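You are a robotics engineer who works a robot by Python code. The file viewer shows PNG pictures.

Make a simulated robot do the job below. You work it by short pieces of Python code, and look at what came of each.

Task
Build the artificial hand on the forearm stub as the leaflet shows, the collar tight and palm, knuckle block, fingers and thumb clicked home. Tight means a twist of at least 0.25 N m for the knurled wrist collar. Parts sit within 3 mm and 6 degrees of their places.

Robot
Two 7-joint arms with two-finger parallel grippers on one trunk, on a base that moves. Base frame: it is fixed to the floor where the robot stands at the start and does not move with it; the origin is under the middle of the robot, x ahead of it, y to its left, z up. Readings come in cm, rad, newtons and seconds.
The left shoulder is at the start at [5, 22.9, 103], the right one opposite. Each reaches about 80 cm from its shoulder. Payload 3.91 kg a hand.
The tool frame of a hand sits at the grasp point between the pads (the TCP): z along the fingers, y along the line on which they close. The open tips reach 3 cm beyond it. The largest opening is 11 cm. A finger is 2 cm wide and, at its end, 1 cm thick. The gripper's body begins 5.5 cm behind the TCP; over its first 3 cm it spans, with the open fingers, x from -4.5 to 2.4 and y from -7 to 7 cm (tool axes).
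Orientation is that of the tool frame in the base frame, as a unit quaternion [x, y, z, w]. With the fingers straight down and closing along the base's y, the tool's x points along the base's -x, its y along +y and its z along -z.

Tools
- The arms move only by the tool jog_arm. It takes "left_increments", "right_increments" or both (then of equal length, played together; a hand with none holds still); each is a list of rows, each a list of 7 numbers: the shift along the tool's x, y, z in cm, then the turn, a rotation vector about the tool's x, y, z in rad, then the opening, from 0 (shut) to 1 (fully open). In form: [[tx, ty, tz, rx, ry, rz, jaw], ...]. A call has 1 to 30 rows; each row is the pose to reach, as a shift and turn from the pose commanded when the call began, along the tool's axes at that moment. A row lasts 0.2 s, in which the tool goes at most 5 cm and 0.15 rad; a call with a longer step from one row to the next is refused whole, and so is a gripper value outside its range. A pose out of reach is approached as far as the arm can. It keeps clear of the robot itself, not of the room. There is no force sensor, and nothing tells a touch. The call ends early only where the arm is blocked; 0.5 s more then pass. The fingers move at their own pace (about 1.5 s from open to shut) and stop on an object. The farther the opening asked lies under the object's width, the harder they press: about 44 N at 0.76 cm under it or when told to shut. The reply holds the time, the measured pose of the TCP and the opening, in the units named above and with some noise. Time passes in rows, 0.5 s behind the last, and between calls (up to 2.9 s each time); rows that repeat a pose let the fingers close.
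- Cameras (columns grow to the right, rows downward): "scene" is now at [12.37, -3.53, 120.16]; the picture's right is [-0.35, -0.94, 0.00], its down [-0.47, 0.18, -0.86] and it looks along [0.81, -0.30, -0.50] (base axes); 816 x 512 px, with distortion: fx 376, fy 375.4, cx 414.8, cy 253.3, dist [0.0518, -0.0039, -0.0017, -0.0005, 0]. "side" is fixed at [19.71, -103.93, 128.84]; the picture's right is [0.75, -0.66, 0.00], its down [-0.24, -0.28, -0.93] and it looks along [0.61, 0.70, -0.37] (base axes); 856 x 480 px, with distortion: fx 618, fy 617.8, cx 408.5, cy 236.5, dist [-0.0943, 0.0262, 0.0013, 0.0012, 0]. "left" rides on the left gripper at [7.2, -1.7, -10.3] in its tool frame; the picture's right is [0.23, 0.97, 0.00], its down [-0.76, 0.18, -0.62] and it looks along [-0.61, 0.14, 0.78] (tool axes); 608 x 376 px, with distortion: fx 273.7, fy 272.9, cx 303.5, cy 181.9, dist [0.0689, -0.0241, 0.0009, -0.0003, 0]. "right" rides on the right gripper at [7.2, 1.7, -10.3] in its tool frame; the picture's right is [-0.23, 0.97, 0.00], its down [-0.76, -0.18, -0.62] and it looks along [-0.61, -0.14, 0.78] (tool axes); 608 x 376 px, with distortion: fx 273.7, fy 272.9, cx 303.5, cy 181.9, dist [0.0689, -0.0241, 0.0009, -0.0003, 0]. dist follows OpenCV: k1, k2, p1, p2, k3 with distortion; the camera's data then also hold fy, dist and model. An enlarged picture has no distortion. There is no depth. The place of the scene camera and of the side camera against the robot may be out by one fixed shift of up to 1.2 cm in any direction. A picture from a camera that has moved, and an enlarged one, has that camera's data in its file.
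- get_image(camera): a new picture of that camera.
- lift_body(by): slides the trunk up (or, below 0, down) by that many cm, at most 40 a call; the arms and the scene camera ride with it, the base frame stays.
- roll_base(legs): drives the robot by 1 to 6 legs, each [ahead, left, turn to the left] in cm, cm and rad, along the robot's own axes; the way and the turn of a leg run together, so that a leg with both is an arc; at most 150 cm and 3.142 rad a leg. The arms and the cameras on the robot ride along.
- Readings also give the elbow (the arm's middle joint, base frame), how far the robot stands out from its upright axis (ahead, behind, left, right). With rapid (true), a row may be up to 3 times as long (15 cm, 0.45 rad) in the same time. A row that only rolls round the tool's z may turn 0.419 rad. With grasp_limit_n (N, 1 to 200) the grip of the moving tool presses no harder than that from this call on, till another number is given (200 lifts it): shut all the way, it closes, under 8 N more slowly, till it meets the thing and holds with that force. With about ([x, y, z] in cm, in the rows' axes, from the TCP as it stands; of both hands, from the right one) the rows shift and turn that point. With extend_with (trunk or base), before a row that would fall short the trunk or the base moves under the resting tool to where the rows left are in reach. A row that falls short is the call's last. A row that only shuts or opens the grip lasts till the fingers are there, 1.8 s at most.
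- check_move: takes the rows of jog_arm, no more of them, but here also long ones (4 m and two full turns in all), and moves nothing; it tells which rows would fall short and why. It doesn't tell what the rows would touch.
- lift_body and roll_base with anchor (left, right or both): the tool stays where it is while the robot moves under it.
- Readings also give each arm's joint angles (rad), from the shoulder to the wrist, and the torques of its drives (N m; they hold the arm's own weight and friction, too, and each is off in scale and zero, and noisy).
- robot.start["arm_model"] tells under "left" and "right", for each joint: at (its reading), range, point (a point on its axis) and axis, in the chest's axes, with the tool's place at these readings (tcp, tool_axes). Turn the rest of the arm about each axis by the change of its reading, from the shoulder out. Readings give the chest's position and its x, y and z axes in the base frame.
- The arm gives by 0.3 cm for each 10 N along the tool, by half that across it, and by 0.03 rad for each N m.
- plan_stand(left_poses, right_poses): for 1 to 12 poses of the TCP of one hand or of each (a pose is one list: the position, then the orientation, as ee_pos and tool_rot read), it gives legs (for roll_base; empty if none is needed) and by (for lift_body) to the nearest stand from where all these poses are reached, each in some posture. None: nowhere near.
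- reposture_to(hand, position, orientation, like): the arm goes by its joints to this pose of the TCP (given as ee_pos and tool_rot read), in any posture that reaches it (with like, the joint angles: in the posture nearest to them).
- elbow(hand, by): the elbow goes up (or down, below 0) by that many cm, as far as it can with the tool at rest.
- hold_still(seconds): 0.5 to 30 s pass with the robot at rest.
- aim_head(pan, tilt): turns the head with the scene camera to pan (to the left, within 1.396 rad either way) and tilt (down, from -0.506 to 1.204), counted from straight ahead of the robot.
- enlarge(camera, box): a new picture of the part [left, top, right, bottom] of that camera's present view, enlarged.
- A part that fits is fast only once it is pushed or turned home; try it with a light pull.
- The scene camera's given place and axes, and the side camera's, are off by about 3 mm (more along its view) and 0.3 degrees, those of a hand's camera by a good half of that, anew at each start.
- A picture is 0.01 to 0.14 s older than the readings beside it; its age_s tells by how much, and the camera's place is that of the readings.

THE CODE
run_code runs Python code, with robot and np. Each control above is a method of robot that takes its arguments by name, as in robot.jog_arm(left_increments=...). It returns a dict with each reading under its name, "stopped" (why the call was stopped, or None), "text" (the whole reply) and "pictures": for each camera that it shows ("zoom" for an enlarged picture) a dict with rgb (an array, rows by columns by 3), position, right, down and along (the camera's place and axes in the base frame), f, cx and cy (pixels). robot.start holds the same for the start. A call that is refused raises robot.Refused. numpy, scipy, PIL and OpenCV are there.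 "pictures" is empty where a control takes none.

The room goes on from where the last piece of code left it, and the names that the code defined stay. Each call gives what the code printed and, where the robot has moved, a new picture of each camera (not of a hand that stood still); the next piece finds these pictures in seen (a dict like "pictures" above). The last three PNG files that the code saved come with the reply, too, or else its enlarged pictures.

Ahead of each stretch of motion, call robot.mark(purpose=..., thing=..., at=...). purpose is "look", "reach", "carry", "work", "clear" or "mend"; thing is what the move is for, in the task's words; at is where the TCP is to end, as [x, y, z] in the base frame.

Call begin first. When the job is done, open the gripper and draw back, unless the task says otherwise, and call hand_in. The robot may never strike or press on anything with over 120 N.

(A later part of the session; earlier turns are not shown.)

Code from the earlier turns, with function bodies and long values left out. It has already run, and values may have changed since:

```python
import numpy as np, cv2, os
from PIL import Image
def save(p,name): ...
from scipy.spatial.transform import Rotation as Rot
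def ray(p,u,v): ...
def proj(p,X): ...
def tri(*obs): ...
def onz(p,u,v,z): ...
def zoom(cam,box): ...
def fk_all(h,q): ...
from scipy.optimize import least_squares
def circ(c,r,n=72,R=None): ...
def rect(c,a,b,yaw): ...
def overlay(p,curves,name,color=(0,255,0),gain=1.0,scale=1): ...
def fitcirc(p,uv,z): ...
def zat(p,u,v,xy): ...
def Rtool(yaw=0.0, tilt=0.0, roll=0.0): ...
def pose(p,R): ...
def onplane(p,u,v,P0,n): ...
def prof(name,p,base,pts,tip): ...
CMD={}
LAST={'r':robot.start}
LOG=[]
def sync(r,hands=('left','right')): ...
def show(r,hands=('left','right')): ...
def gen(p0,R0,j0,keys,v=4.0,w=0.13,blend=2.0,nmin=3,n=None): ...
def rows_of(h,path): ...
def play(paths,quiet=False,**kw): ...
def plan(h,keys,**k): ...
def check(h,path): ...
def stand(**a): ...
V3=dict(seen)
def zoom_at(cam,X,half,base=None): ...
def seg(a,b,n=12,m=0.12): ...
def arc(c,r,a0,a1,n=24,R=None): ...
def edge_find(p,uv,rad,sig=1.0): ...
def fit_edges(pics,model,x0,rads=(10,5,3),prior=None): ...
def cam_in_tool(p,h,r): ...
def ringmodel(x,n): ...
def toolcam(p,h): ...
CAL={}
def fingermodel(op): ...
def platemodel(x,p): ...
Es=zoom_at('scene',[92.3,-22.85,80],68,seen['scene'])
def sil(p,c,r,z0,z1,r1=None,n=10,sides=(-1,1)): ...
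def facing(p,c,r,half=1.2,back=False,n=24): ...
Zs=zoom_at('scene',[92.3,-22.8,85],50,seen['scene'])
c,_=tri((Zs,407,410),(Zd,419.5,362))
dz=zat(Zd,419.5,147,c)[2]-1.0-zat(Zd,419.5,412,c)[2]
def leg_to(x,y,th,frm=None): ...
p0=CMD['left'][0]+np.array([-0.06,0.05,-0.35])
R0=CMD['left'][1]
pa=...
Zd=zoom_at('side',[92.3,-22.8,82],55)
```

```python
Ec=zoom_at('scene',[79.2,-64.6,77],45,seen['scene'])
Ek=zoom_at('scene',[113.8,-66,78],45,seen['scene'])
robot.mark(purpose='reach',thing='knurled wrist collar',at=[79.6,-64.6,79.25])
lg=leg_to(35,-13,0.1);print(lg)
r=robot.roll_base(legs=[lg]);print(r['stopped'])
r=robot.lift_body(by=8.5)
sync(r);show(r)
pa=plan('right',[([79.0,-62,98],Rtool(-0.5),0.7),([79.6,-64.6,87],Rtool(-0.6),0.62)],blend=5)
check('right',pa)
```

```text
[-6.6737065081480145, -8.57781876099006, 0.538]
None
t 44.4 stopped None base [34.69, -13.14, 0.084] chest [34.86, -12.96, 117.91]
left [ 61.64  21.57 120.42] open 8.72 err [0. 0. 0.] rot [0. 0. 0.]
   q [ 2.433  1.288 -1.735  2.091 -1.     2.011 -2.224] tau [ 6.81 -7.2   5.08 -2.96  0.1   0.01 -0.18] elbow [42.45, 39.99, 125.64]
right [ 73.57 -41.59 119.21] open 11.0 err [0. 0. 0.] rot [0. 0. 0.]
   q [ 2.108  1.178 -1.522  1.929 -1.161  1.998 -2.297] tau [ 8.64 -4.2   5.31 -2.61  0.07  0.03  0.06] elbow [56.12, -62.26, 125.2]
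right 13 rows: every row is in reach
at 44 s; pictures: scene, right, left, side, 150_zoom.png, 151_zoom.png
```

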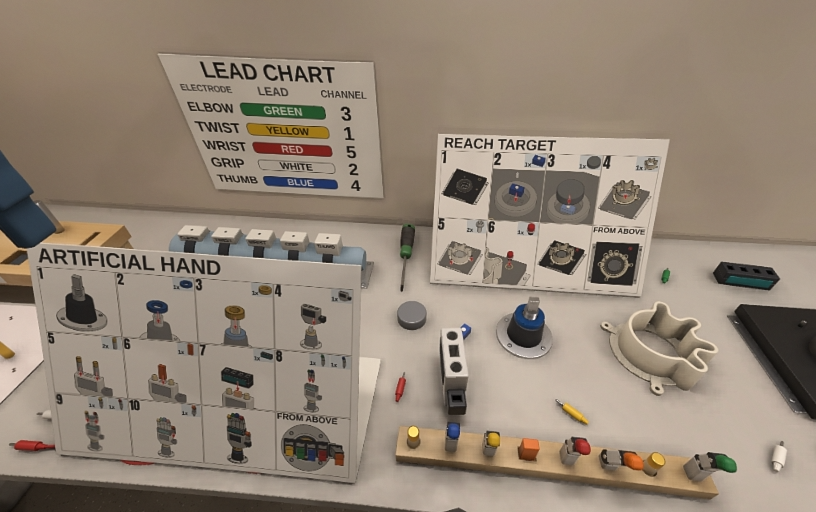

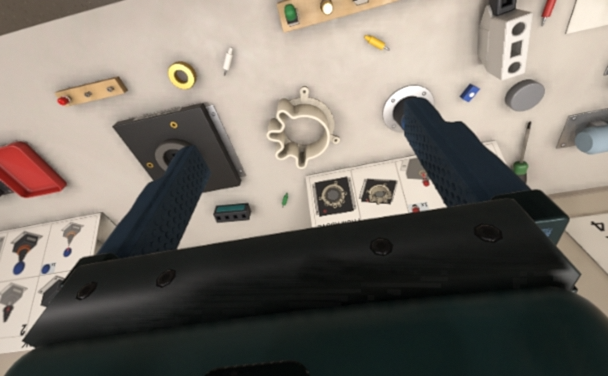

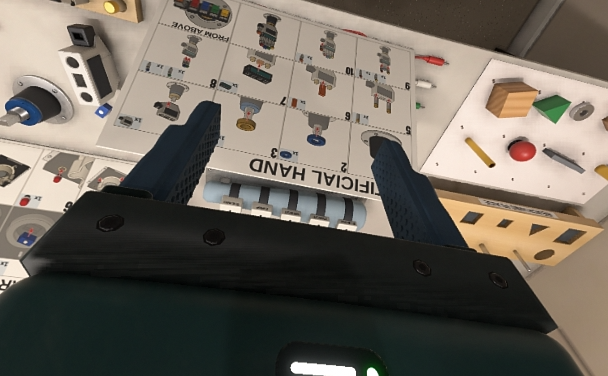

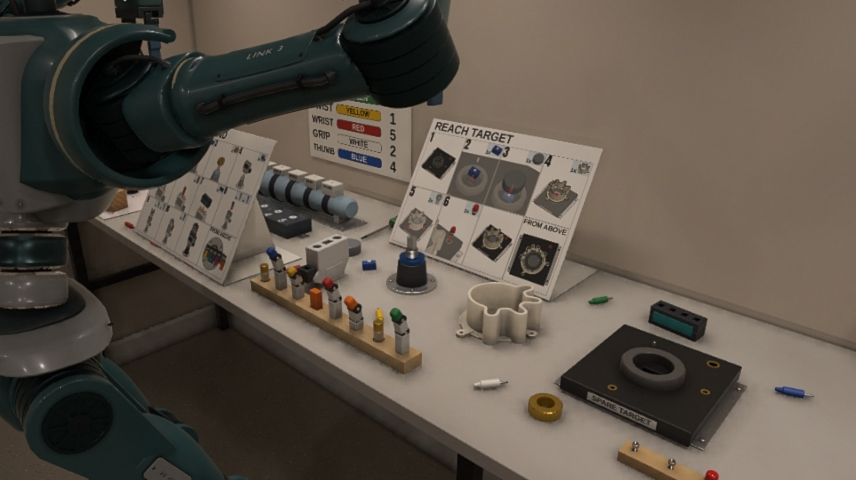

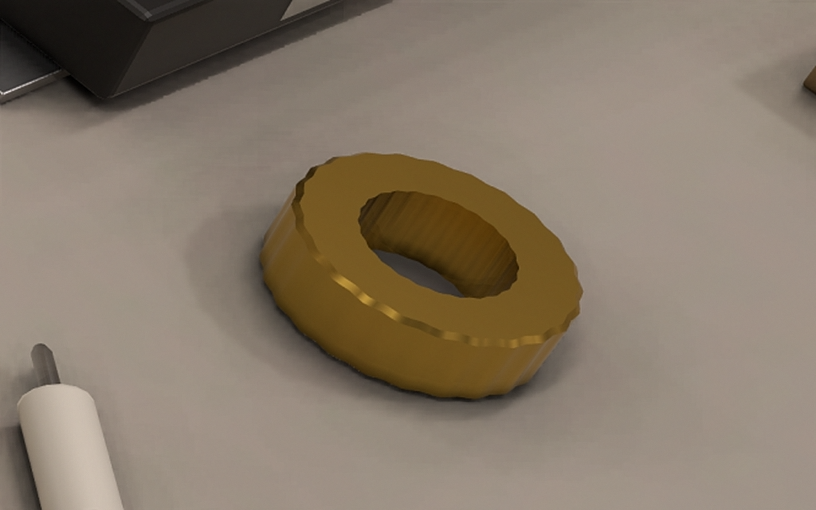

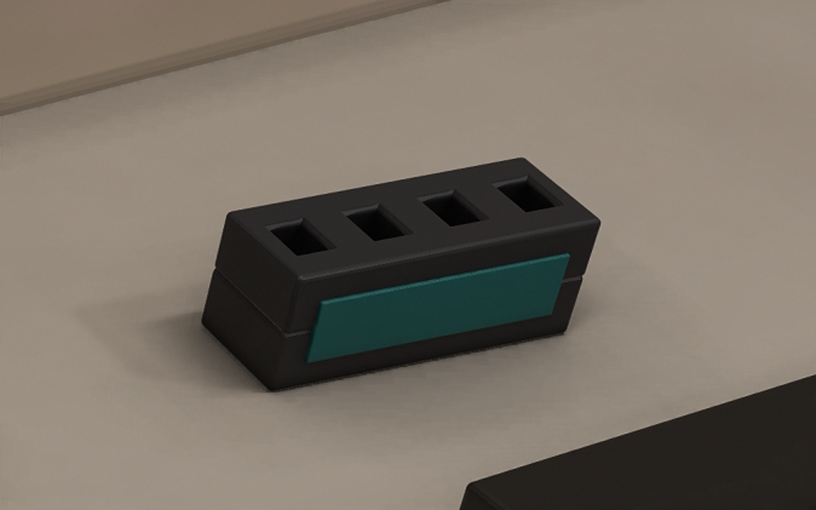

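```python
V4=dict(seen)
z=zoom('scene',[30,255,210,405]);z=zoom('scene',[185,265,370,415]);z=zoom('scene',[200,385,370,490])
```

```text
at 44 s; pictures: 156_zoom.png, 157_zoom.png, 158_zoom.png
```

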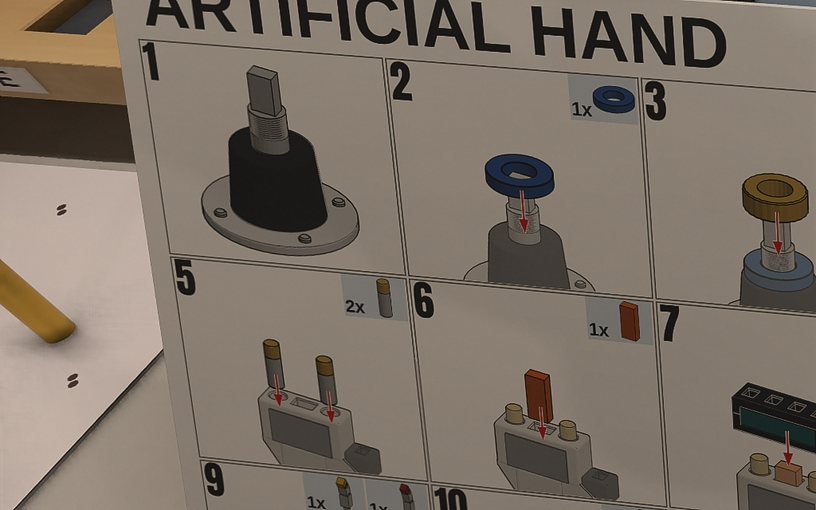

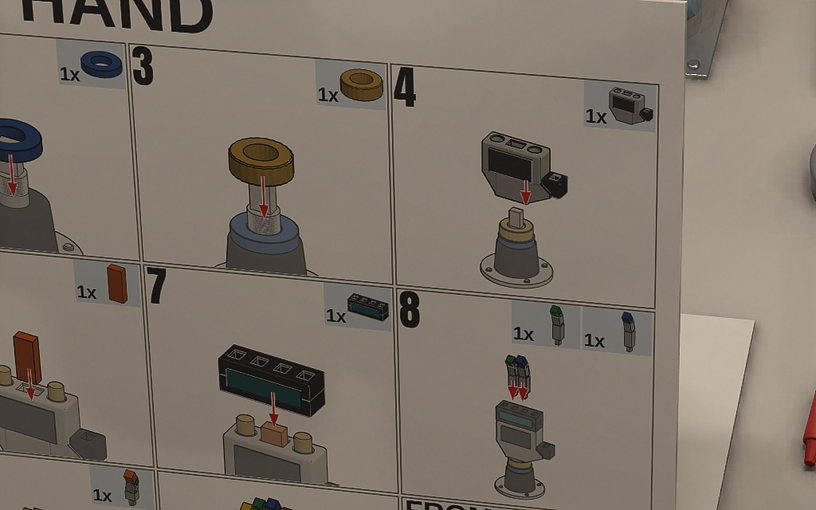

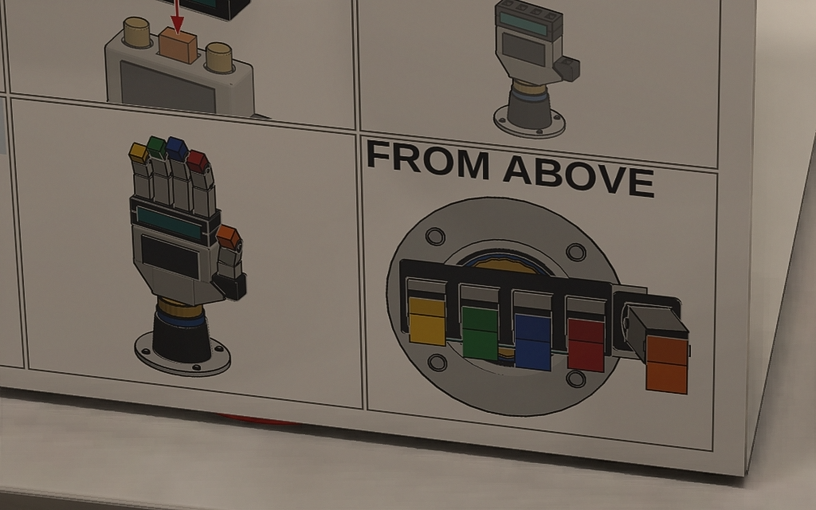

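```python
robot.mark(purpose='reach',thing='knurled wrist collar',at=[79.6,-64.6,79.25])
pa=plan('right',[([79.0,-62,98],Rtool(-0.5),0.7),([79.5,-64.7,85],Rtool(-0.6),0.62)],blend=5)
r=play({'right':pa})
H3=zoom_at('right',[79.4,-64.7,77.3],70)
FLr=zoom('right',[160,125,280,199]);FRr=zoom('right',[330,90,450,164])
overlay(toolcam(FLr,'right'),fingermodel(r['right_opening']),'o1.png',gain=1.6)
overlay(toolcam(FRr,'right'),fingermodel(r['right_opening']),'o2.png',gain=1.6)
def collarmodel(x,p):
    c=[x[0],x[1],x[2]]
    return [facing(p,c,x[3],1.3,back=True),facing(p,c,x[4],1.3)]
x,e=fit_edges([H3],lambda x:[collarmodel([x[0],x[1],77.35,x[2],x[3]],H3)],[79.4,-64.7,2.25,1.25],rads=(25,12,6,3));print(x,e)
overlay(H3,[circ([x[0],x[1],77.35],x[2]),circ([x[0],x[1],77.35],x[3])],'o3.png')
print(cam_in_tool(H3,'right',r))
```

```text
t 47.5 stopped None base [34.68, -13.14, 0.084] chest [34.84, -13.04, 118.44]
right [ 79.18 -64.74  85.09] open 6.8 err [-0.32 -0.04  0.09] rot [0.004 0.001 0.005]
   q [ 1.405  1.377 -1.845  1.374 -1.511  1.14  -2.473] tau [ 7.79  1.92  5.43 -1.08 -0.07 -0.12  0.07] elbow [51.78, -64.56, 116.64]
[ 79.221 -65.165   2.252   1.285] 0.48946021286822783
(array([  7.371,   1.709, -10.322]), array([-0.606, -0.143,  0.782]))
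at 47 s; pictures: scene, right, side, o1.png, o2.png, o3.png
```

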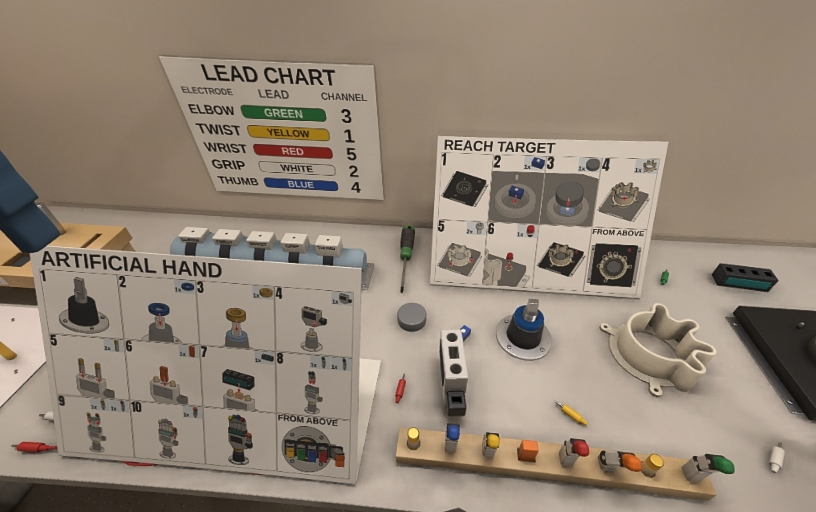

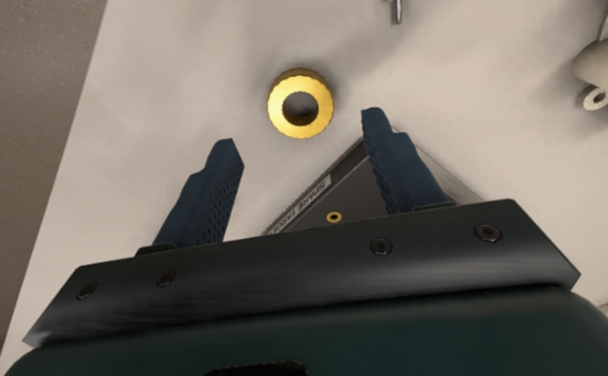

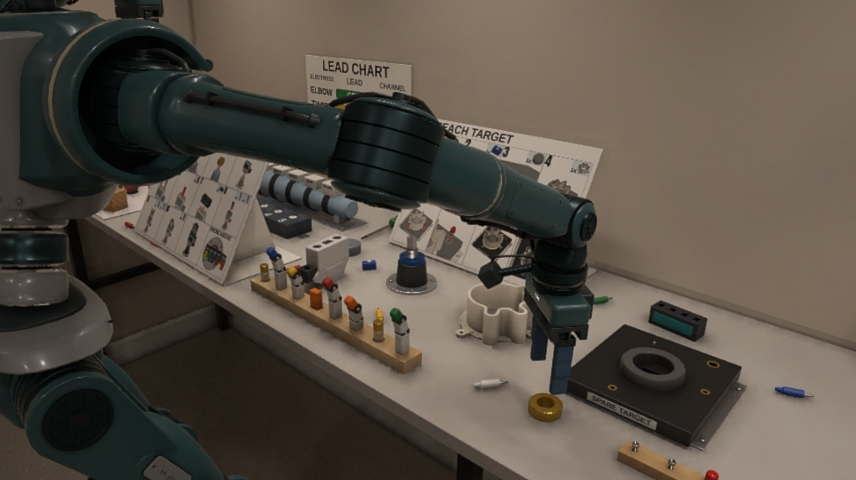

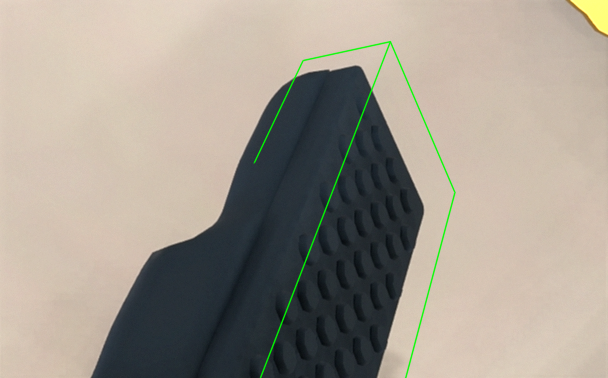

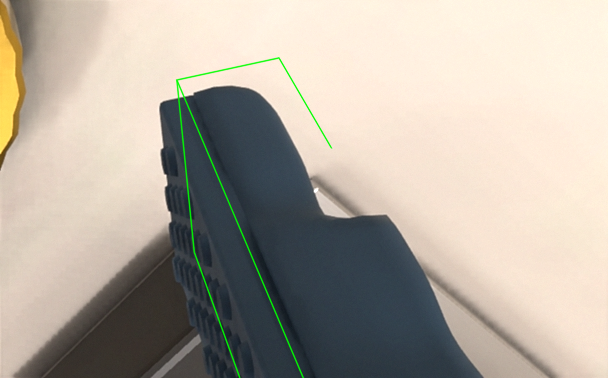

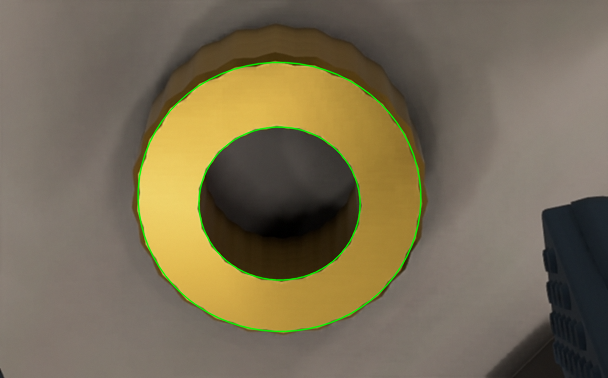

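```python
for nm,p in (('V3',V3['scene']),('Es',Es),('Zs',Zs),('Ec',Ec),('V4',V4['scene']),('now',seen['scene'])): print(nm,p['position'],np.round(p['along'],4).tolist())
def camR(p): return np.stack([p['right'],p['down'],p['along']],1)
r=LAST['r']
for nm,V,rr in (('start',robot.start['pictures'],robot.start),('now',seen,r)):
    print(nm,cam_in_tool(V['right'],'right',rr))
def fk_world(h,r):
    p,R,_=fk_all(h,r[h+'_joint angles']);C=np.array(r['chest axes']).T
    return np.array(r['chest position'])+C@p, Rot.from_matrix(C@R)
print(fk_world('right',r)[0],r['right_ee_pos'],r['chest axes'])
```

```text
V3 [ 54.29 -10.23 124.3 ] [0.7082, -0.249, -0.6606]
Es [ 54.27 -10.26 124.74] [0.7082, -0.2492, -0.6605]
Zs [ 54.28 -10.27 124.71] [0.7082, -0.2491, -0.6606]
Ec [ 54.28 -10.26 124.71] [0.7082, -0.2493, -0.6606]
V4 [ 46.93 -11.09 133.19] [0.7376, 0.1393, -0.6607]
now [ 46.9  -11.1  133.66] [0.7378, 0.1393, -0.6604]
start (array([  7.36,   1.7 , -10.33]), array([-0.607, -0.142,  0.782]))
now (array([  7.371,   1.709, -10.322]), array([-0.606, -0.143,  0.782]))
[ 79.257 -64.613  85.078] [79.18, -64.74, 85.09] [[0.9963, 0.0859, 0.0001], [-0.0859, 0.9963, 0.0], [-0.0001, 0.0, 1.0]]
at 47 s; pictures: none, as the robot has not moved
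```

```python
SAMP={'left':[],'right':[]}
def add_samp(h,p,r):
    R=Rot.from_quat(r[h+'_tool_rot'])
    SAMP[h].append((R.inv().apply(p['position']-np.array(r[h+'_ee_pos'])),(R.inv()*Rot.from_matrix(camR(p))).as_quat()))
add_samp('right',robot.start['pictures']['right'],robot.start);add_samp('right',seen['right'],LAST['r'])
print([ (s[0],Rot.from_quat(s[1]).as_matrix()) for s in SAMP['right']])
_n=toolcam(FLr,'right');MR=Rot.from_matrix(camR(_n))
MG={'p':np.array([7.33,1.715,-10.33]),'R':MR}
def true_tool(p):
    R=Rot.from_matrix(camR(p))*MG['R'].inv()
    return p['position']-R.apply(MG['p']),R
def fix(p):
    """right camera picture with the corrected mount"""
    T,R=true_tool(p);t=toolcam(p,'right');q=dict(p)
    q.update(position=T+R.apply(t['position']),right=R.apply(t['right']),down=R.apply(t['down']),along=R.apply(t['along']));return q
op=LAST['r']['right_opening']
def res(x):
    CAL['right']=x[:6];y=op/2+x[6];w=1+x[7];zt=3+x[8]
    a=toolcam(FLr,'right');b=toolcam(FRr,'right')
    o=np.r_[proj(a,[w,-y,zt])[0]-[360,64],proj(a,[-w,-y,zt])[0]-[425,211],proj(b,[w,y,zt])[0]-[159,103]]
    # far edge of the pad
    l=proj(a,[[-w,-y,zt],[-w,-y,0]]);n=l[1]-l[0];n=np.array([-n[1],n[0]])/np.linalg.norm(n)
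    o=np.r_[o,(np.array([380,376])-l[0])@n]
    return np.r_[o/1.0,(x[:3]-[0.13,0,-0.03])/0.17,x[3:6]/0.003,(x[6]-0.03)/0.03,x[7]/0.03,x[8]/0.03]
f=least_squares(res,np.zeros(9));print(f.x,f.fun);CAL['right']=f.x[:6]
print('true tool',true_tool(H3)[0],(true_tool(H3)[1]*CMD['right'][1].inv()).as_rotvec(),'cmd',CMD['right'][0])
H3f=fix(H3)
x,e=fit_edges([H3f],lambda x:[collarmodel([x[0],x[1],77.35,x[2],x[3]],H3f)],[79.3,-64.9,2.25,1.25],rads=(25,12,6,3));print(x,e)
COL=x
```

```text
[(array([  7.36,   1.7 , -10.33]), array([[-0.228, -0.762, -0.606],
       [ 0.974, -0.179, -0.142],
       [-0.001, -0.623,  0.782]])), (array([  7.371,   1.709, -10.322]), array([[-0.227, -0.762, -0.606],
       [ 0.974, -0.177, -0.143],
       [ 0.002, -0.623,  0.782]]))]
[ 0.107  0.231  0.188 -0.002 -0.001 -0.003  0.058 -0.017 -0.007] [ 0.374  0.244  0.868  0.441 -0.205 -0.431 -0.845 -0.135  1.361  1.281 -0.605 -0.348 -0.985  0.932 -0.559 -0.226]
true tool [ 79.126 -64.738  85.082] [0.003 0.002 0.005] cmd [ 79.5 -64.7  85. ]
[ 79.354 -64.899   2.223   1.273] 0.4664537785334735
at 47 s; pictures: none, as the robot has not moved
```

```python
def hand_pic():
    return robot.get_image(camera='right')['pictures']['right']
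def yaw_of(R): 
    x=R.apply([1,0,0]);return np.arctan2(-x[1],-x[0])
def status(tag=''):
    p=hand_pic();T,R=true_tool(p);add_samp('right',p,LAST['r'])
    print(tag,'true',T,'err',T-CMD['right'][0],'rot',np.round((R*CMD['right'][1].inv()).as_rotvec(),4).tolist());return T,R
def resync():
    CMD['right']=true_tool(hand_pic())
resync()
robot.mark(purpose='reach',thing='knurled wrist collar',at=[79.35,-64.9,79.25])
pa=plan('right',[([79.35,-64.9,79.22],Rtool(-0.6),0.55)],v=2)
r=play({'right':pa+[(pa[-1][0],pa[-1][1],0.55),(pa[-1][0],pa[-1][1],0.0)]},grasp_limit_n=15)
status()
H4=zoom('right',[200,75,420,211])
pa=plan('right',[([79.35,-64,90],None,0),([88,-35,95],Rtool(0.3),0),([92.5,-22.75,94],Rtool(0.5),0),([92.5,-22.75,90.2],Rtool(0.52),0)],blend=5)
check('right',pa)
```

```text
t 50.6 stopped None base [34.69, -13.14, 0.084] chest [34.84, -13.04, 118.44]
right [ 79.7  -64.98  79.19] open 4.41 err [ 0.35 -0.08 -0.03] rot [-0.004  0.001 -0.001]
   q [ 1.264  1.274 -1.868  1.234 -1.452  0.984 -2.515] tau [ 8.51  4.1   4.78 -1.13  0.02 -0.12  0.05] elbow [54.64, -63.76, 114.64]
 true [ 79.624 -65.004  79.247] err [ 0.274 -0.104  0.027] rot [-0.0016, -0.0015, -0.0006]
right 17 rows: every row is in reach
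at 51 s; pictures: scene, right, side, 168_zoom.png
```

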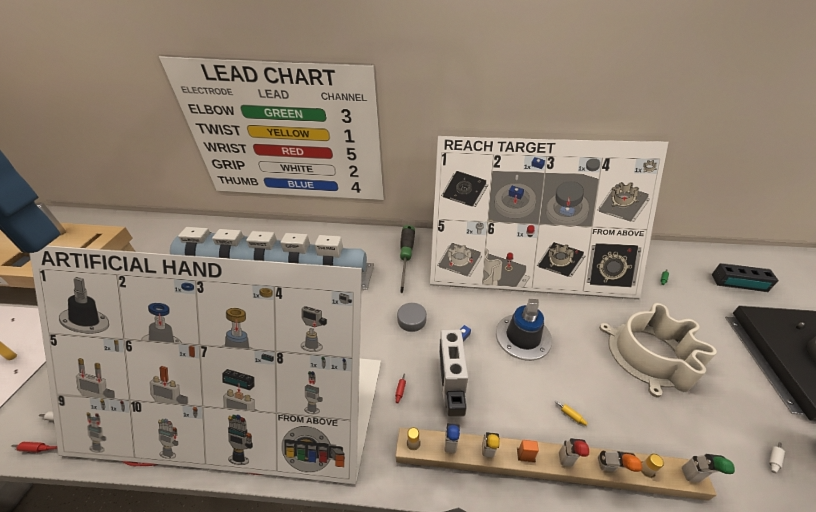

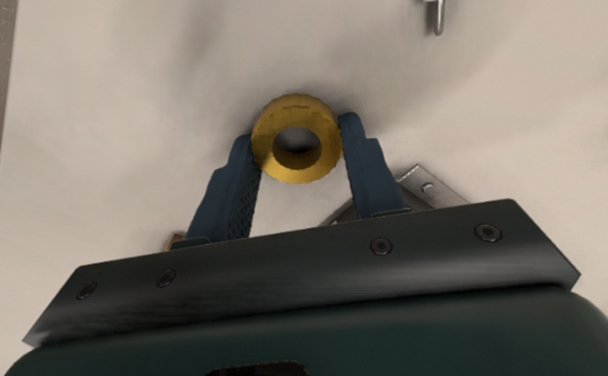

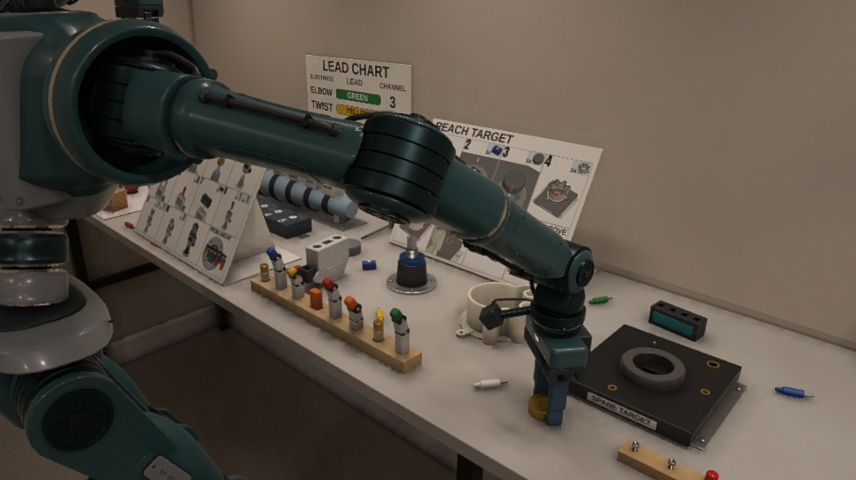

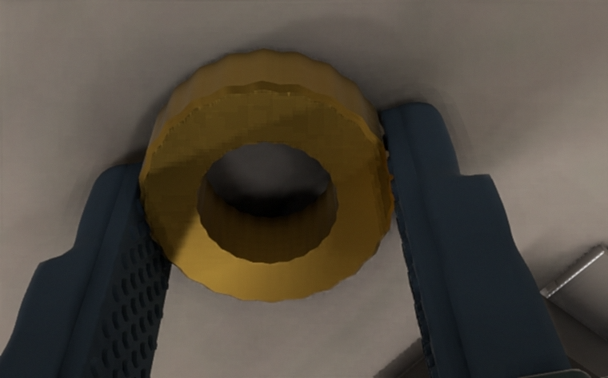

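```python
t4=toolcam(H4,'right')
def collar_tool(x,t):
    c=np.array(x[:3]);return [arc(c,x[3],np.pi-1.0,np.pi+1.0),arc(c,x[4],-1.2,1.2)]
x,e=fit_edges([t4],lambda x:[collar_tool([x[0],x[1],x[2],x[3],1.273],t4)],[0.28,0,1.9,2.26],rads=(12,6,3),prior=[1,1,0.05,0.1]);print(x,e)
overlay(t4,[circ(x[:3],x[3]),circ(x[:3],1.273)],'o1.png',gain=1.5)
CT=x[:3].copy()
robot.mark(purpose='carry',thing='knurled wrist collar',at=[92.5,-22.75,85.5])
Rh=Rtool(0.52);tgt=np.array([92.5,-22.75,90.0])-Rh.apply([CT[0],CT[1],0])
pa=plan('right',[([79.35,-64,90],None,0),([88,-35,95],Rtool(0.3),0),(tgt+[0,0,4],Rh,0),(tgt,Rh,0)],blend=4)
r=play({'right':pa});status()
Zs=zoom_at('scene',[92.3,-22.8,85],50)
Zd=zoom_at('side',[92.3,-22.8,85],55)
```

```text
[ 0.143 -0.055  1.901  2.283] 0.2409189478327161
t 54.5 stopped None base [34.68, -13.14, 0.084] chest [34.85, -13.06, 119.04]
right [ 93.24 -22.6   89.84] open 4.41 err [ 0.643  0.031 -0.16 ] rot [-0.    -0.006 -0.004]
   q [ 1.45   0.387 -1.707  1.119 -1.6    1.354 -2.829] tau [15.73  0.66  5.57 -0.09 -0.09 -0.14  0.12] elbow [71.79, -42.74, 115.0]
 true [ 93.093 -22.576  90.015] err [0.497 0.055 0.015] rot [-0.001, -0.0079, -0.0041]
at 54 s; pictures: scene, right, side, o1.png
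```

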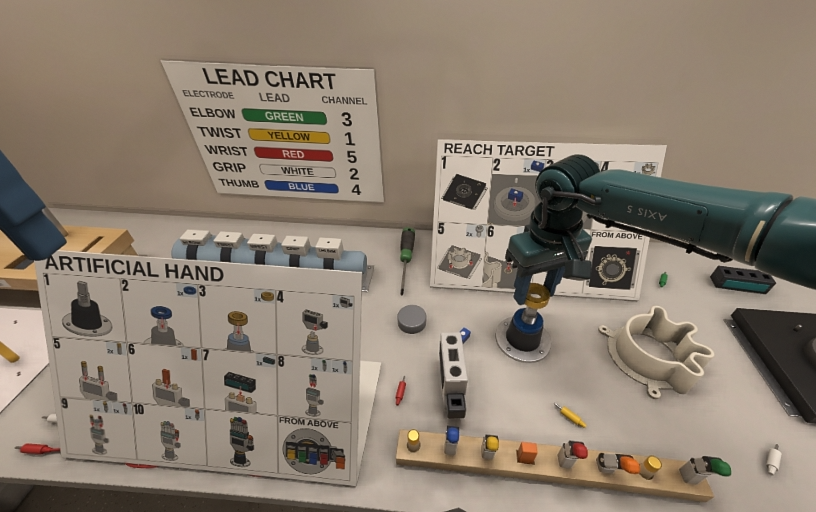

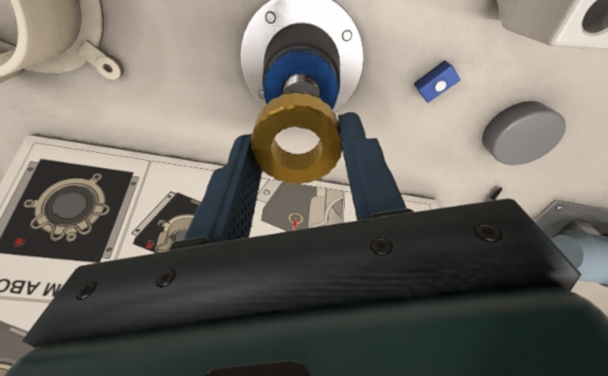

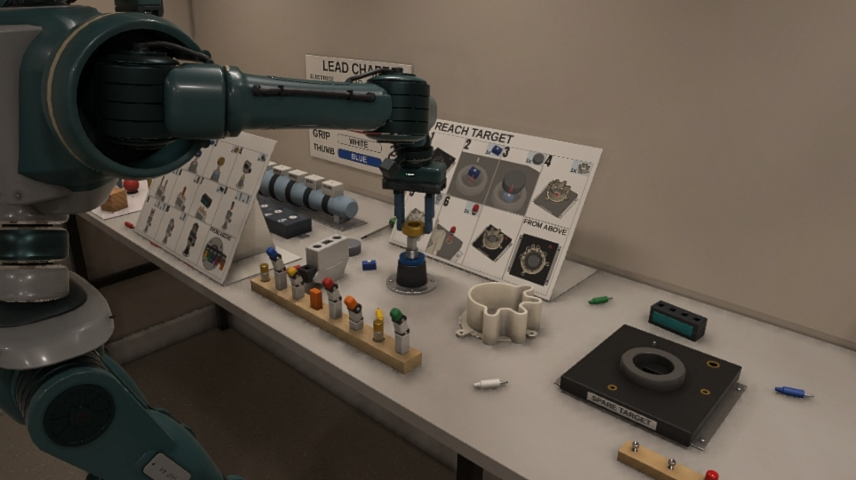

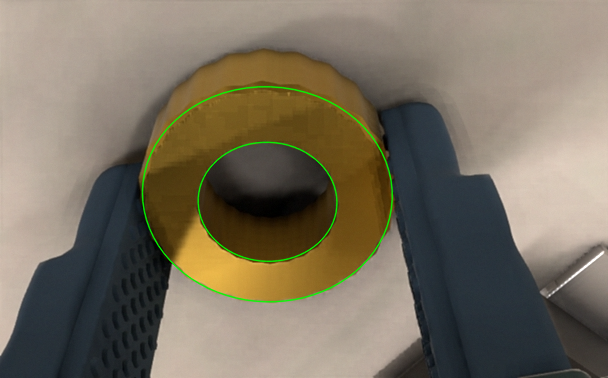

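```python
def meas_pair(pics,modelA,xa,modelB,xb,rads=(14,7,3)):
    a,ea=fit_edges(pics,lambda x:[modelA(x,p) for p in pics],xa,rads=rads)
    b,eb=fit_edges(pics,lambda x:[modelB(x,p) for p in pics],xb,rads=rads)
    return a,ea,b,eb
def save2(ps,curves,name,gain=1.4):
    ims=[]
    for p,cs in zip(ps,curves):
        overlay(p,cs,'_t.png',gain=gain);im=np.array(Image.open('_t.png'));ims.append(im)
    os.remove('_t.png')
    H=max(i.shape[0] for i in ims)
    Image.fromarray(np.hstack([np.pad(i,((0,H-i.shape[0]),(0,0),(0,0))) for i in ims])).save(name)
ringM=lambda x,p:sil(p,x,x[2],80.65,81.35)
a,e=fit_edges([Zs,Zd],lambda x:[ringM(x,p) for p in (Zs,Zd)],[92.1,-22.65,2.5],rads=(14,7,3));print('ring',a,e)
postM=lambda x,p:sil(p,x,x[2],82.0,82.8)
b,e=fit_edges([Zs,Zd],lambda x:[postM(x,p) for p in (Zs,Zd)],[92.1,-22.65,1.15],rads=(10,5,3));print('post',b,e)
save2([Zs,Zd],[postM(b,p)+ringM(a,p) for p in (Zs,Zd)],'o1.png')
```

```text
ring [ 91.954 -22.721   2.555] 1.0609848541697682
post [ 91.93  -22.742   1.124] 1.309973386617399
at 54 s; pictures: o1.png
```

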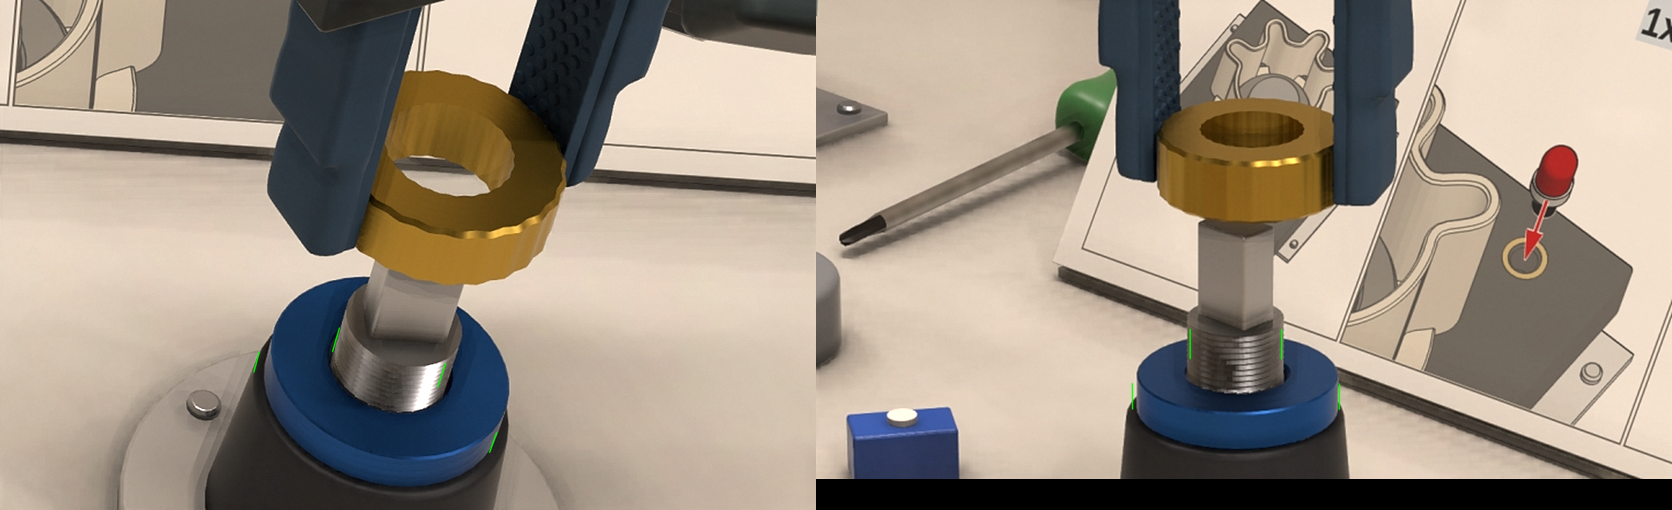

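```python
def shifted(p,d):
    q=dict(p);q['position']=p['position']+np.array(d);return q
def tangM(c,yaw,zt,p,a=1.0,b=1.55,L=(0.3,2.0)):
    C=rect([c[0],c[1],zt],a,b,yaw)[:4];uv=proj(p,C);v=proj(p,C[0]+[0,0,-1])[0]-uv[0];n=np.array([-v[1],v[0]]);s=uv@n
    return [seg(C[i]-[0,0,L[0]],C[i]-[0,0,L[1]],10,0) for i in (s.argmin(),s.argmax())]
P0,_=tri((Zs,399,325),(Zd,419.5,320));C0,_=tri((Zs,450,151),(Zd,435.5,128));print(P0,C0)
b,e=fit_edges([Zs,Zd],lambda x:[sil(p,x,x[2],81.9,82.7) for p in (Zs,Zd)],[P0[0],P0[1],1.15],rads=(6,3));print('post',b,e)
cs=[]
for p in (Zs,Zd):
    zz=zat(p,*( (450,151) if p is Zs else (435.5,128)),C0)[2]
    c,e=fit_edges([p],lambda x:[[circ([x[0],x[1],zz],x[2],40)[:-1]] if p is Zd else [facing(p,[x[0],x[1],zz],x[2],2.0)]],[C0[0],C0[1],1.26],rads=(5,3));print(c,e,zz);cs.append(np.array([c[0],c[1],zz]))
C1,_=tri(*[(p,*proj(p,c)[0]) for p,c in zip((Zs,Zd),cs)]);print('collar',C1,'offset',C1[:2]-b[:2])
save2([Zs,Zd],[sil(p,b,b[2],81.9,82.7)+[circ(c,1.26)] for p,c in zip((Zs,Zd),cs)],'o1.png')
H5=fix(zoom('right',[200,0,410,130]))
x,e=fit_edges([H5],lambda x:[[arc([x[0],x[1],76.15],x[2],1.9,5.5,50)]],[92.5,-22.75,4.95],rads=(20,10,4));print('plate',x,e)
overlay(H5,[circ([x[0],x[1],76.15],x[2]),circ([x[0],x[1],81.55],2.48)],'o2.png')
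T,R=true_tool(H5) if False else true_tool(hand_pic());print('collar by arm',T+R.apply(CT))
```

```text
[ 92.036 -22.782  83.115] [ 92.482 -22.838  88.053]
post [ 91.859 -22.813   1.189] 0.15684144425867597
[ 92.531 -22.825   1.263] 0.2090936248189111 88.23716427313649
[ 92.376 -22.813   1.251] 0.11305382970920518 87.94647589800954
collar [ 92.524 -22.814  88.036] offset [ 0.664 -0.001]
plate [ 92.451 -22.678   5.019] 0.25743794006646875
collar by arm [ 93.011 -22.696  88.113]
at 54 s; pictures: o1.png, o2.png
```

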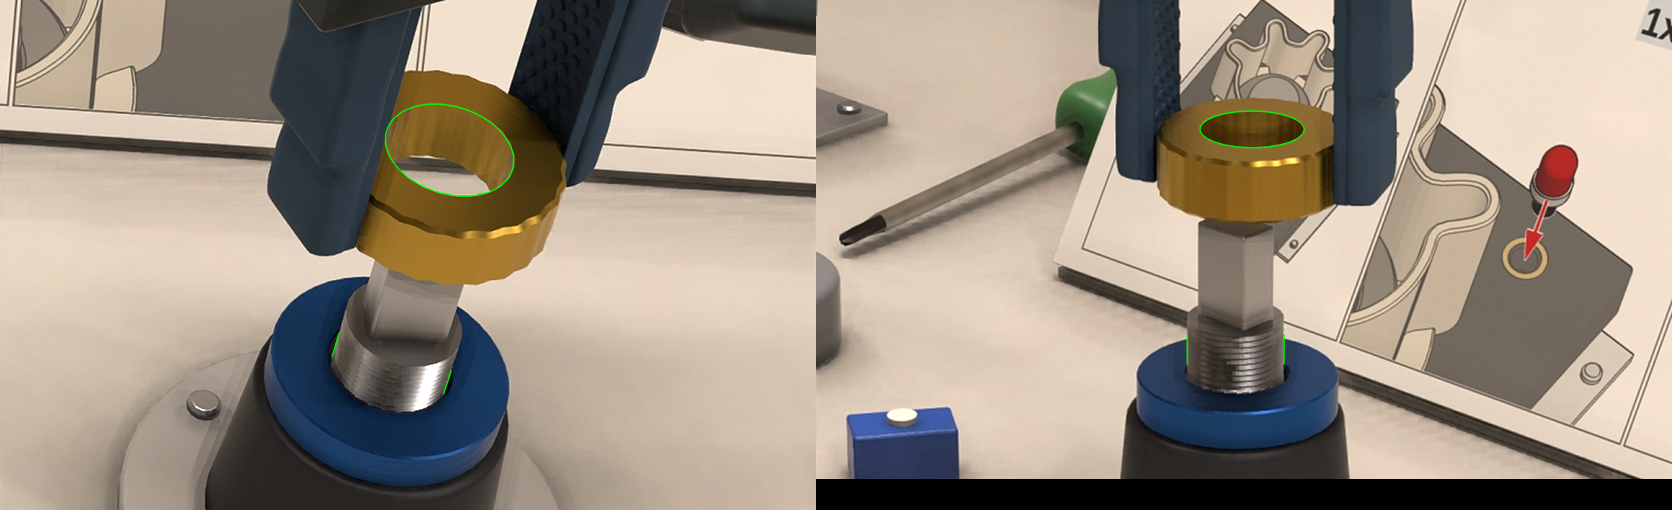

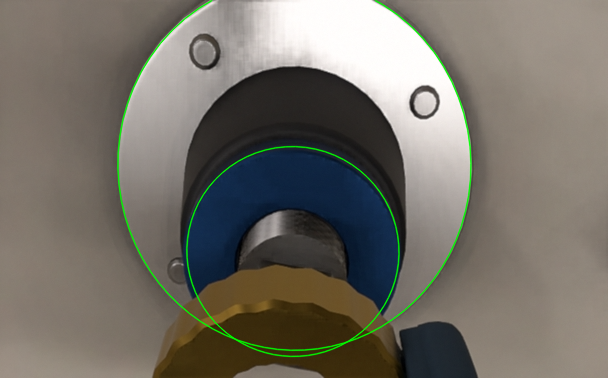

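```python
STUB=np.array([92.46,-22.70])
OFF={}
Ct=T+R.apply(CT)
for nm,p,c in (('scene',Zs,cs[0]),('side',Zd,cs[1])):
    d=c-p['position'];d/=np.linalg.norm(d);v=Ct-c;OFF[nm]=v-d*(v@d);print(nm,OFF[nm])
def fz(cam,X,half):
    p=robot.get_image(camera=cam)['pictures'][cam]
    return shifted(zoom_at(cam,np.array(X)-OFF[cam],half,p),OFF[cam])
robot.mark(purpose='carry',thing='knurled wrist collar',at=[92.5,-22.65,86.8])
p0=CMD['right'][0];dR=Rot.from_rotvec([0.001,0.005,0]);Rh=dR*CMD['right'][1]
pa=plan('right',[(p0+[-0.52,0,-0.4],Rh,0),(p0+[-0.52,0,-3.15],Rh,0)],v=0.9,blend=0.4)
r=play({'right':pa});T,R=status();print('collar',T+R.apply(CT),T+R.apply(CT+[0,0,1.6]))
Zs=fz('scene',[92.4,-22.7,84],50);Zd=fz('side',[92.4,-22.7,84],55)
c=T+R.apply(CT)
save2([Zs,Zd],[[circ(c,1.26)]+sil(p,STUB,1.19,81.9,82.7) for p in (Zs,Zd)],'o1.png')
```

```text
scene [0.206 0.199 0.153]
side [ 0.373 -0.176  0.314]
t 56.0 stopped None base [34.69, -13.14, 0.084] chest [34.85, -13.06, 119.04]
right [ 92.5  -22.64  86.8 ] open 4.41 err [ 0.423 -0.009 -0.05 ] rot [-0.005 -0.006 -0.004]
   q [ 1.398  0.382 -1.724  1.108 -1.623  1.307 -2.826] tau [14.98  0.65  4.7   0.26  0.11  0.22  0.06] elbow [71.35, -42.64, 113.42]
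 true [ 92.56  -22.709  86.721] err [ 0.483 -0.077 -0.129] rot [-0.0039, -0.0073, -0.006]
collar [ 92.466 -22.832  84.82 ] [ 92.47  -22.837  83.22 ]
at 56 s; pictures: scene, right, side, o1.png
```

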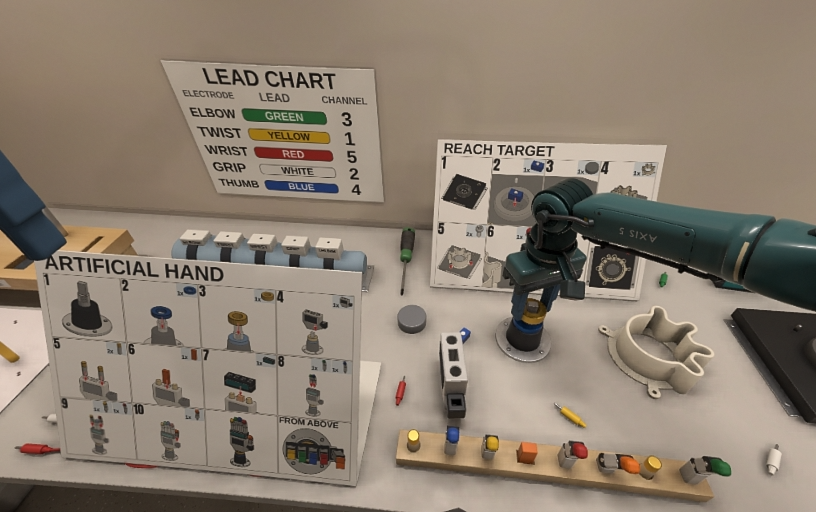

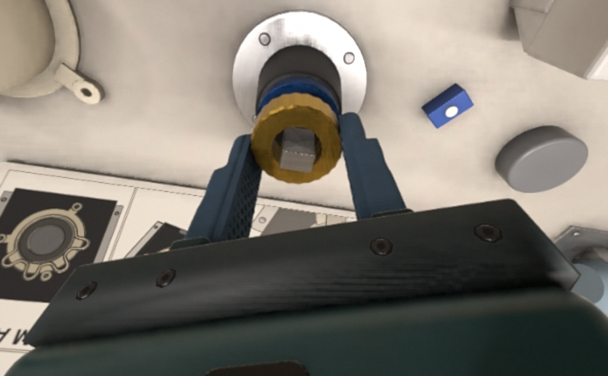

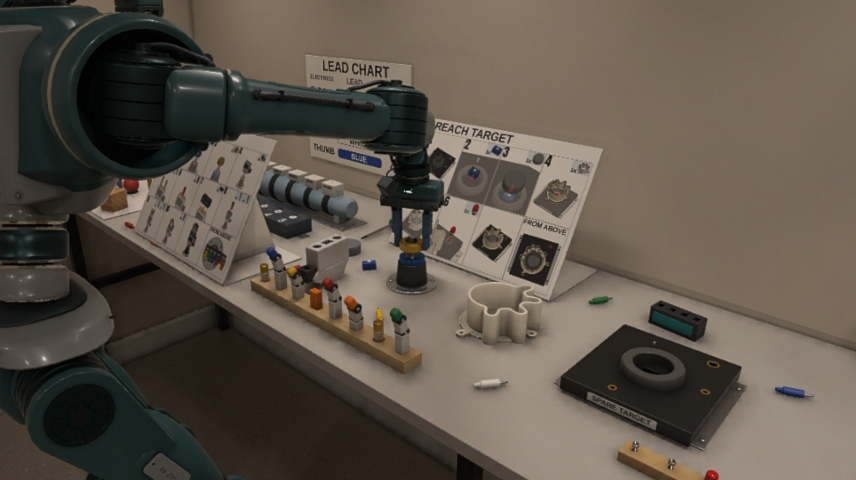

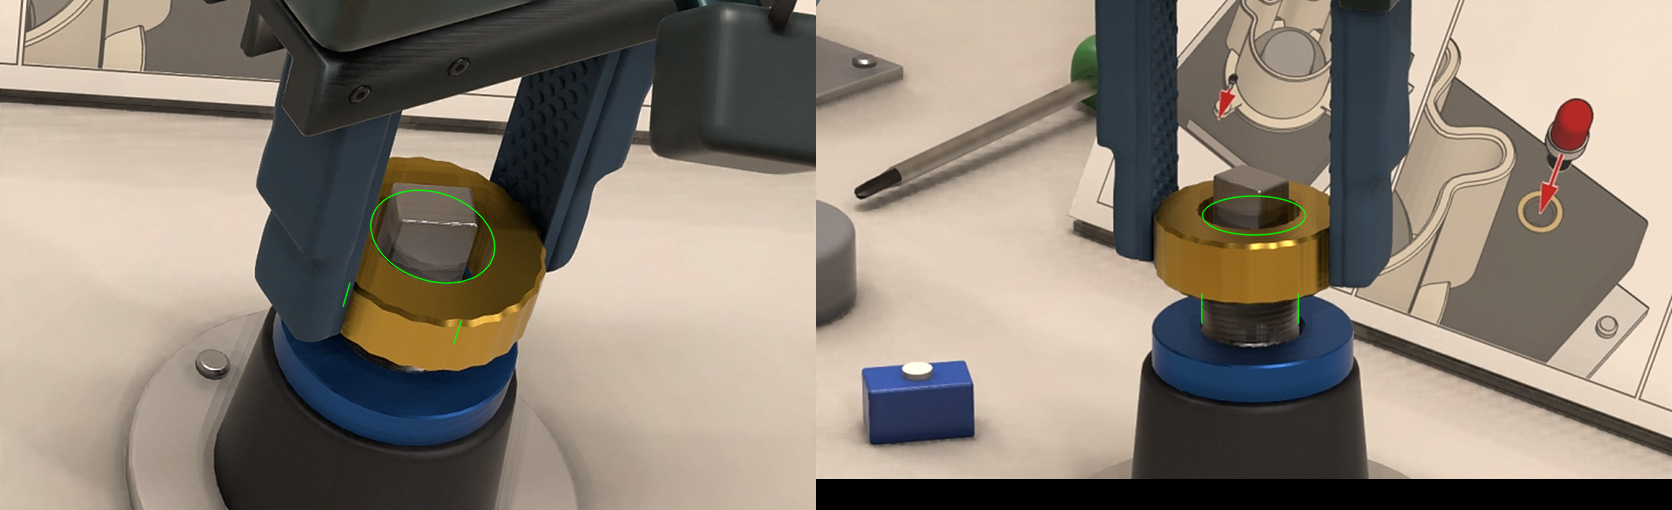

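```python
def collar_in_tool(x0):
    H=zoom('right',[200,75,420,211]);t=toolcam(H,'right')
    x,e=fit_edges([t],lambda x:[[arc(x[:3],x[3],np.pi-1.0,np.pi+1.0),arc(x[:3],1.273,-1.3,-0.6),arc(x[:3],1.273,0.6,1.3)]],[*x0,2.283],rads=(8,4),prior=[1,1,0.3,0.01])
    return x,e,t
print(collar_in_tool(CT)[:2])
robot.mark(purpose='work',thing='knurled wrist collar',at=[92.5,-22.6,85.0])
p0,Rh=CMD['right']
pa=plan('right',[(p0+[0,0.08,-0.5],Rh,0)],v=0.3)
r=play({'right':pa});T,R=status();print('collar',T+R.apply(CT))
x,e,t=collar_in_tool(CT);print(x,e)
Zd=fz('side',[92.4,-22.7,84],55)
c=T+R.apply(CT)
save2([t,Zd],[[circ(x[:3],x[3]),circ(x[:3],1.273)],[circ(c,1.26)]+sil(Zd,STUB,1.19,81.9,82.7)],'o1.png')
```

```text
(array([ 0.155, -0.057,  1.876,  2.278]), 0.45014725841416603)
t 57.1 stopped None base [34.69, -13.14, 0.084] chest [34.87, -13.05, 119.03]
right [ 92.54 -22.76  86.2 ] open 4.41 err [ 0.463 -0.209 -0.15 ] rot [-0.004 -0.008 -0.004]
   q [ 1.391  0.377 -1.726  1.096 -1.627  1.299 -2.831] tau [14.47 -0.15  4.7  -0.16  0.28  0.58  0.01] elbow [71.53, -42.58, 113.79]
 true [ 92.605 -22.585  86.386] err [ 0.528 -0.033  0.036] rot [-0.0029, -0.0091, -0.004]
collar [ 92.515 -22.706  84.485]
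[ 0.201 -0.039  1.804  2.282] 0.39583648768498103
at 57 s; pictures: scene, right, side, o1.png
```

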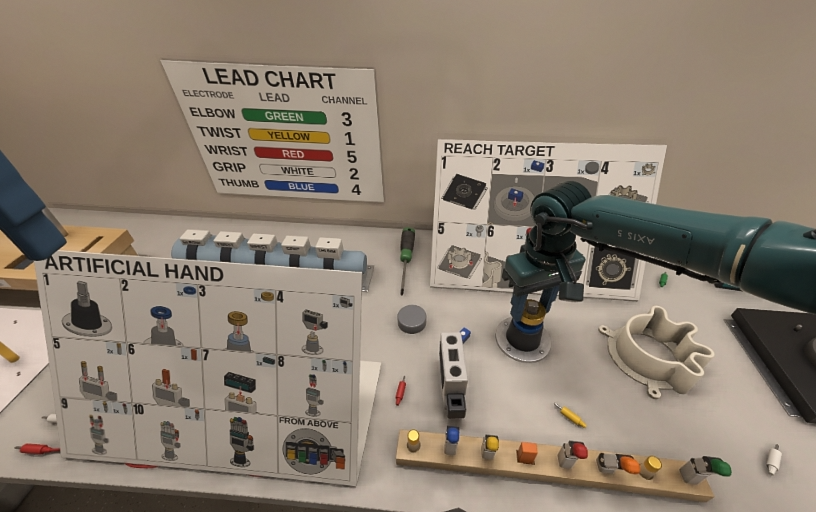

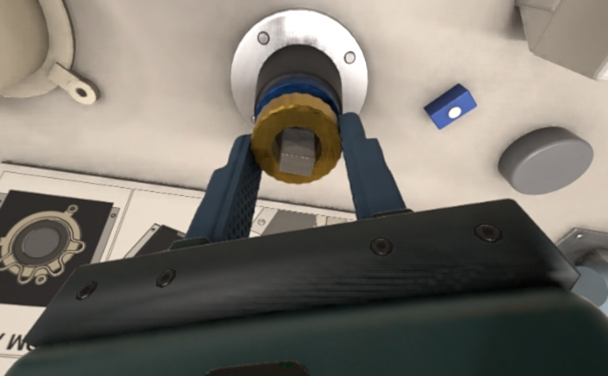

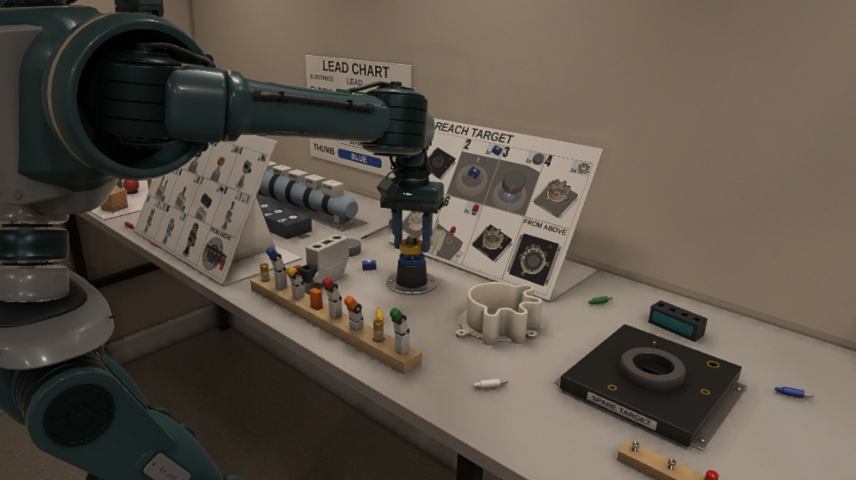

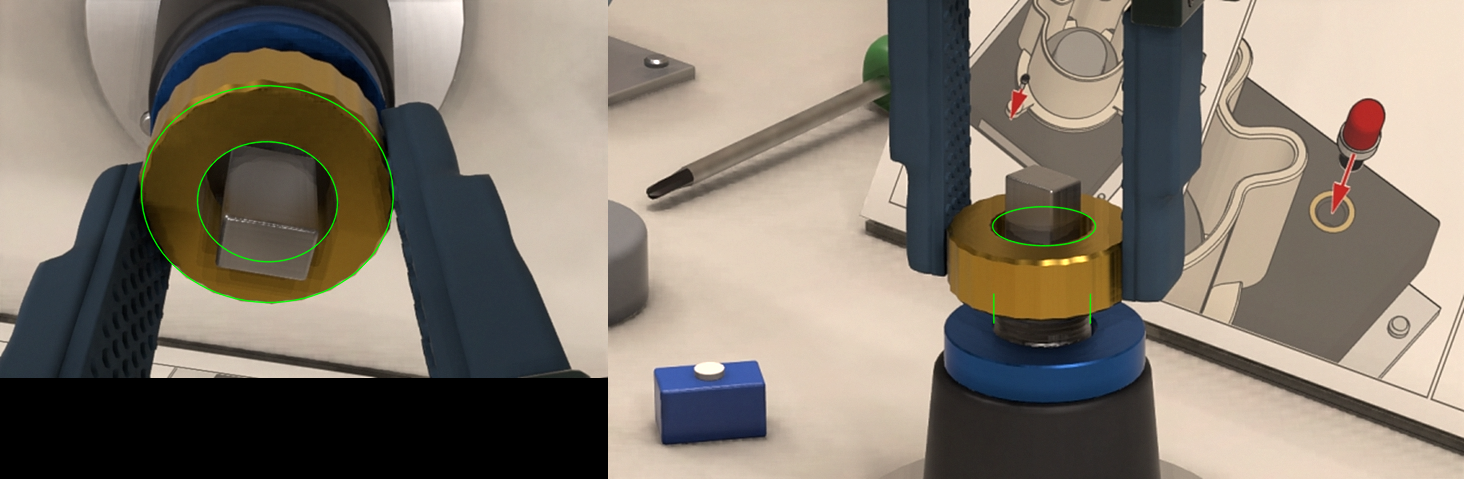

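```python
def jac(h,r,tip=(0,0,0)):
    q=r[h+'_joint angles'];C=np.array(r['chest axes']).T
    p,R,_=fk_all(h,q);p=p+R@np.array(tip);J=np.zeros((6,7))
    for i in range(7):
        q2=list(q);q2[i]+=1e-5;p2,R2,_=fk_all(h,q2);p2=p2+R2@np.array(tip)
        J[:3,i]=C@(p2-p)/1e-5/100;J[3:,i]=C@Rot.from_matrix(R2@R.T).as_rotvec()/1e-5
    return J
def wrench(r,r0,tip=(0,0,3),h='right'):
    J=jac(h,r,tip);d=np.array(r[h+'_joint torques'])-np.array(r0[h+'_joint torques'])
    W=np.diag(1/np.array([0.6,0.6,0.5,0.5,0.08,0.08,0.06]))
    Aa=np.r_[W@(-J.T),np.c_[np.zeros((3,3)),np.diag([1/0.15,1/0.15,1/5])]]
    return np.linalg.lstsq(Aa,np.r_[W@d,np.zeros(3)],rcond=None)[0]
print(wrench(LOG[-2],LOG[-3]),wrench(LOG[-1],LOG[-3]))
Zs=fz('scene',[92.4,-22.7,84],40)
```

```text
[ 1.845  0.561  0.627  0.     0.    -0.06 ] [ 3.387  0.885  0.137  0.046 -0.034 -0.107]
at 57 s; pictures: 195_zoom.png
```

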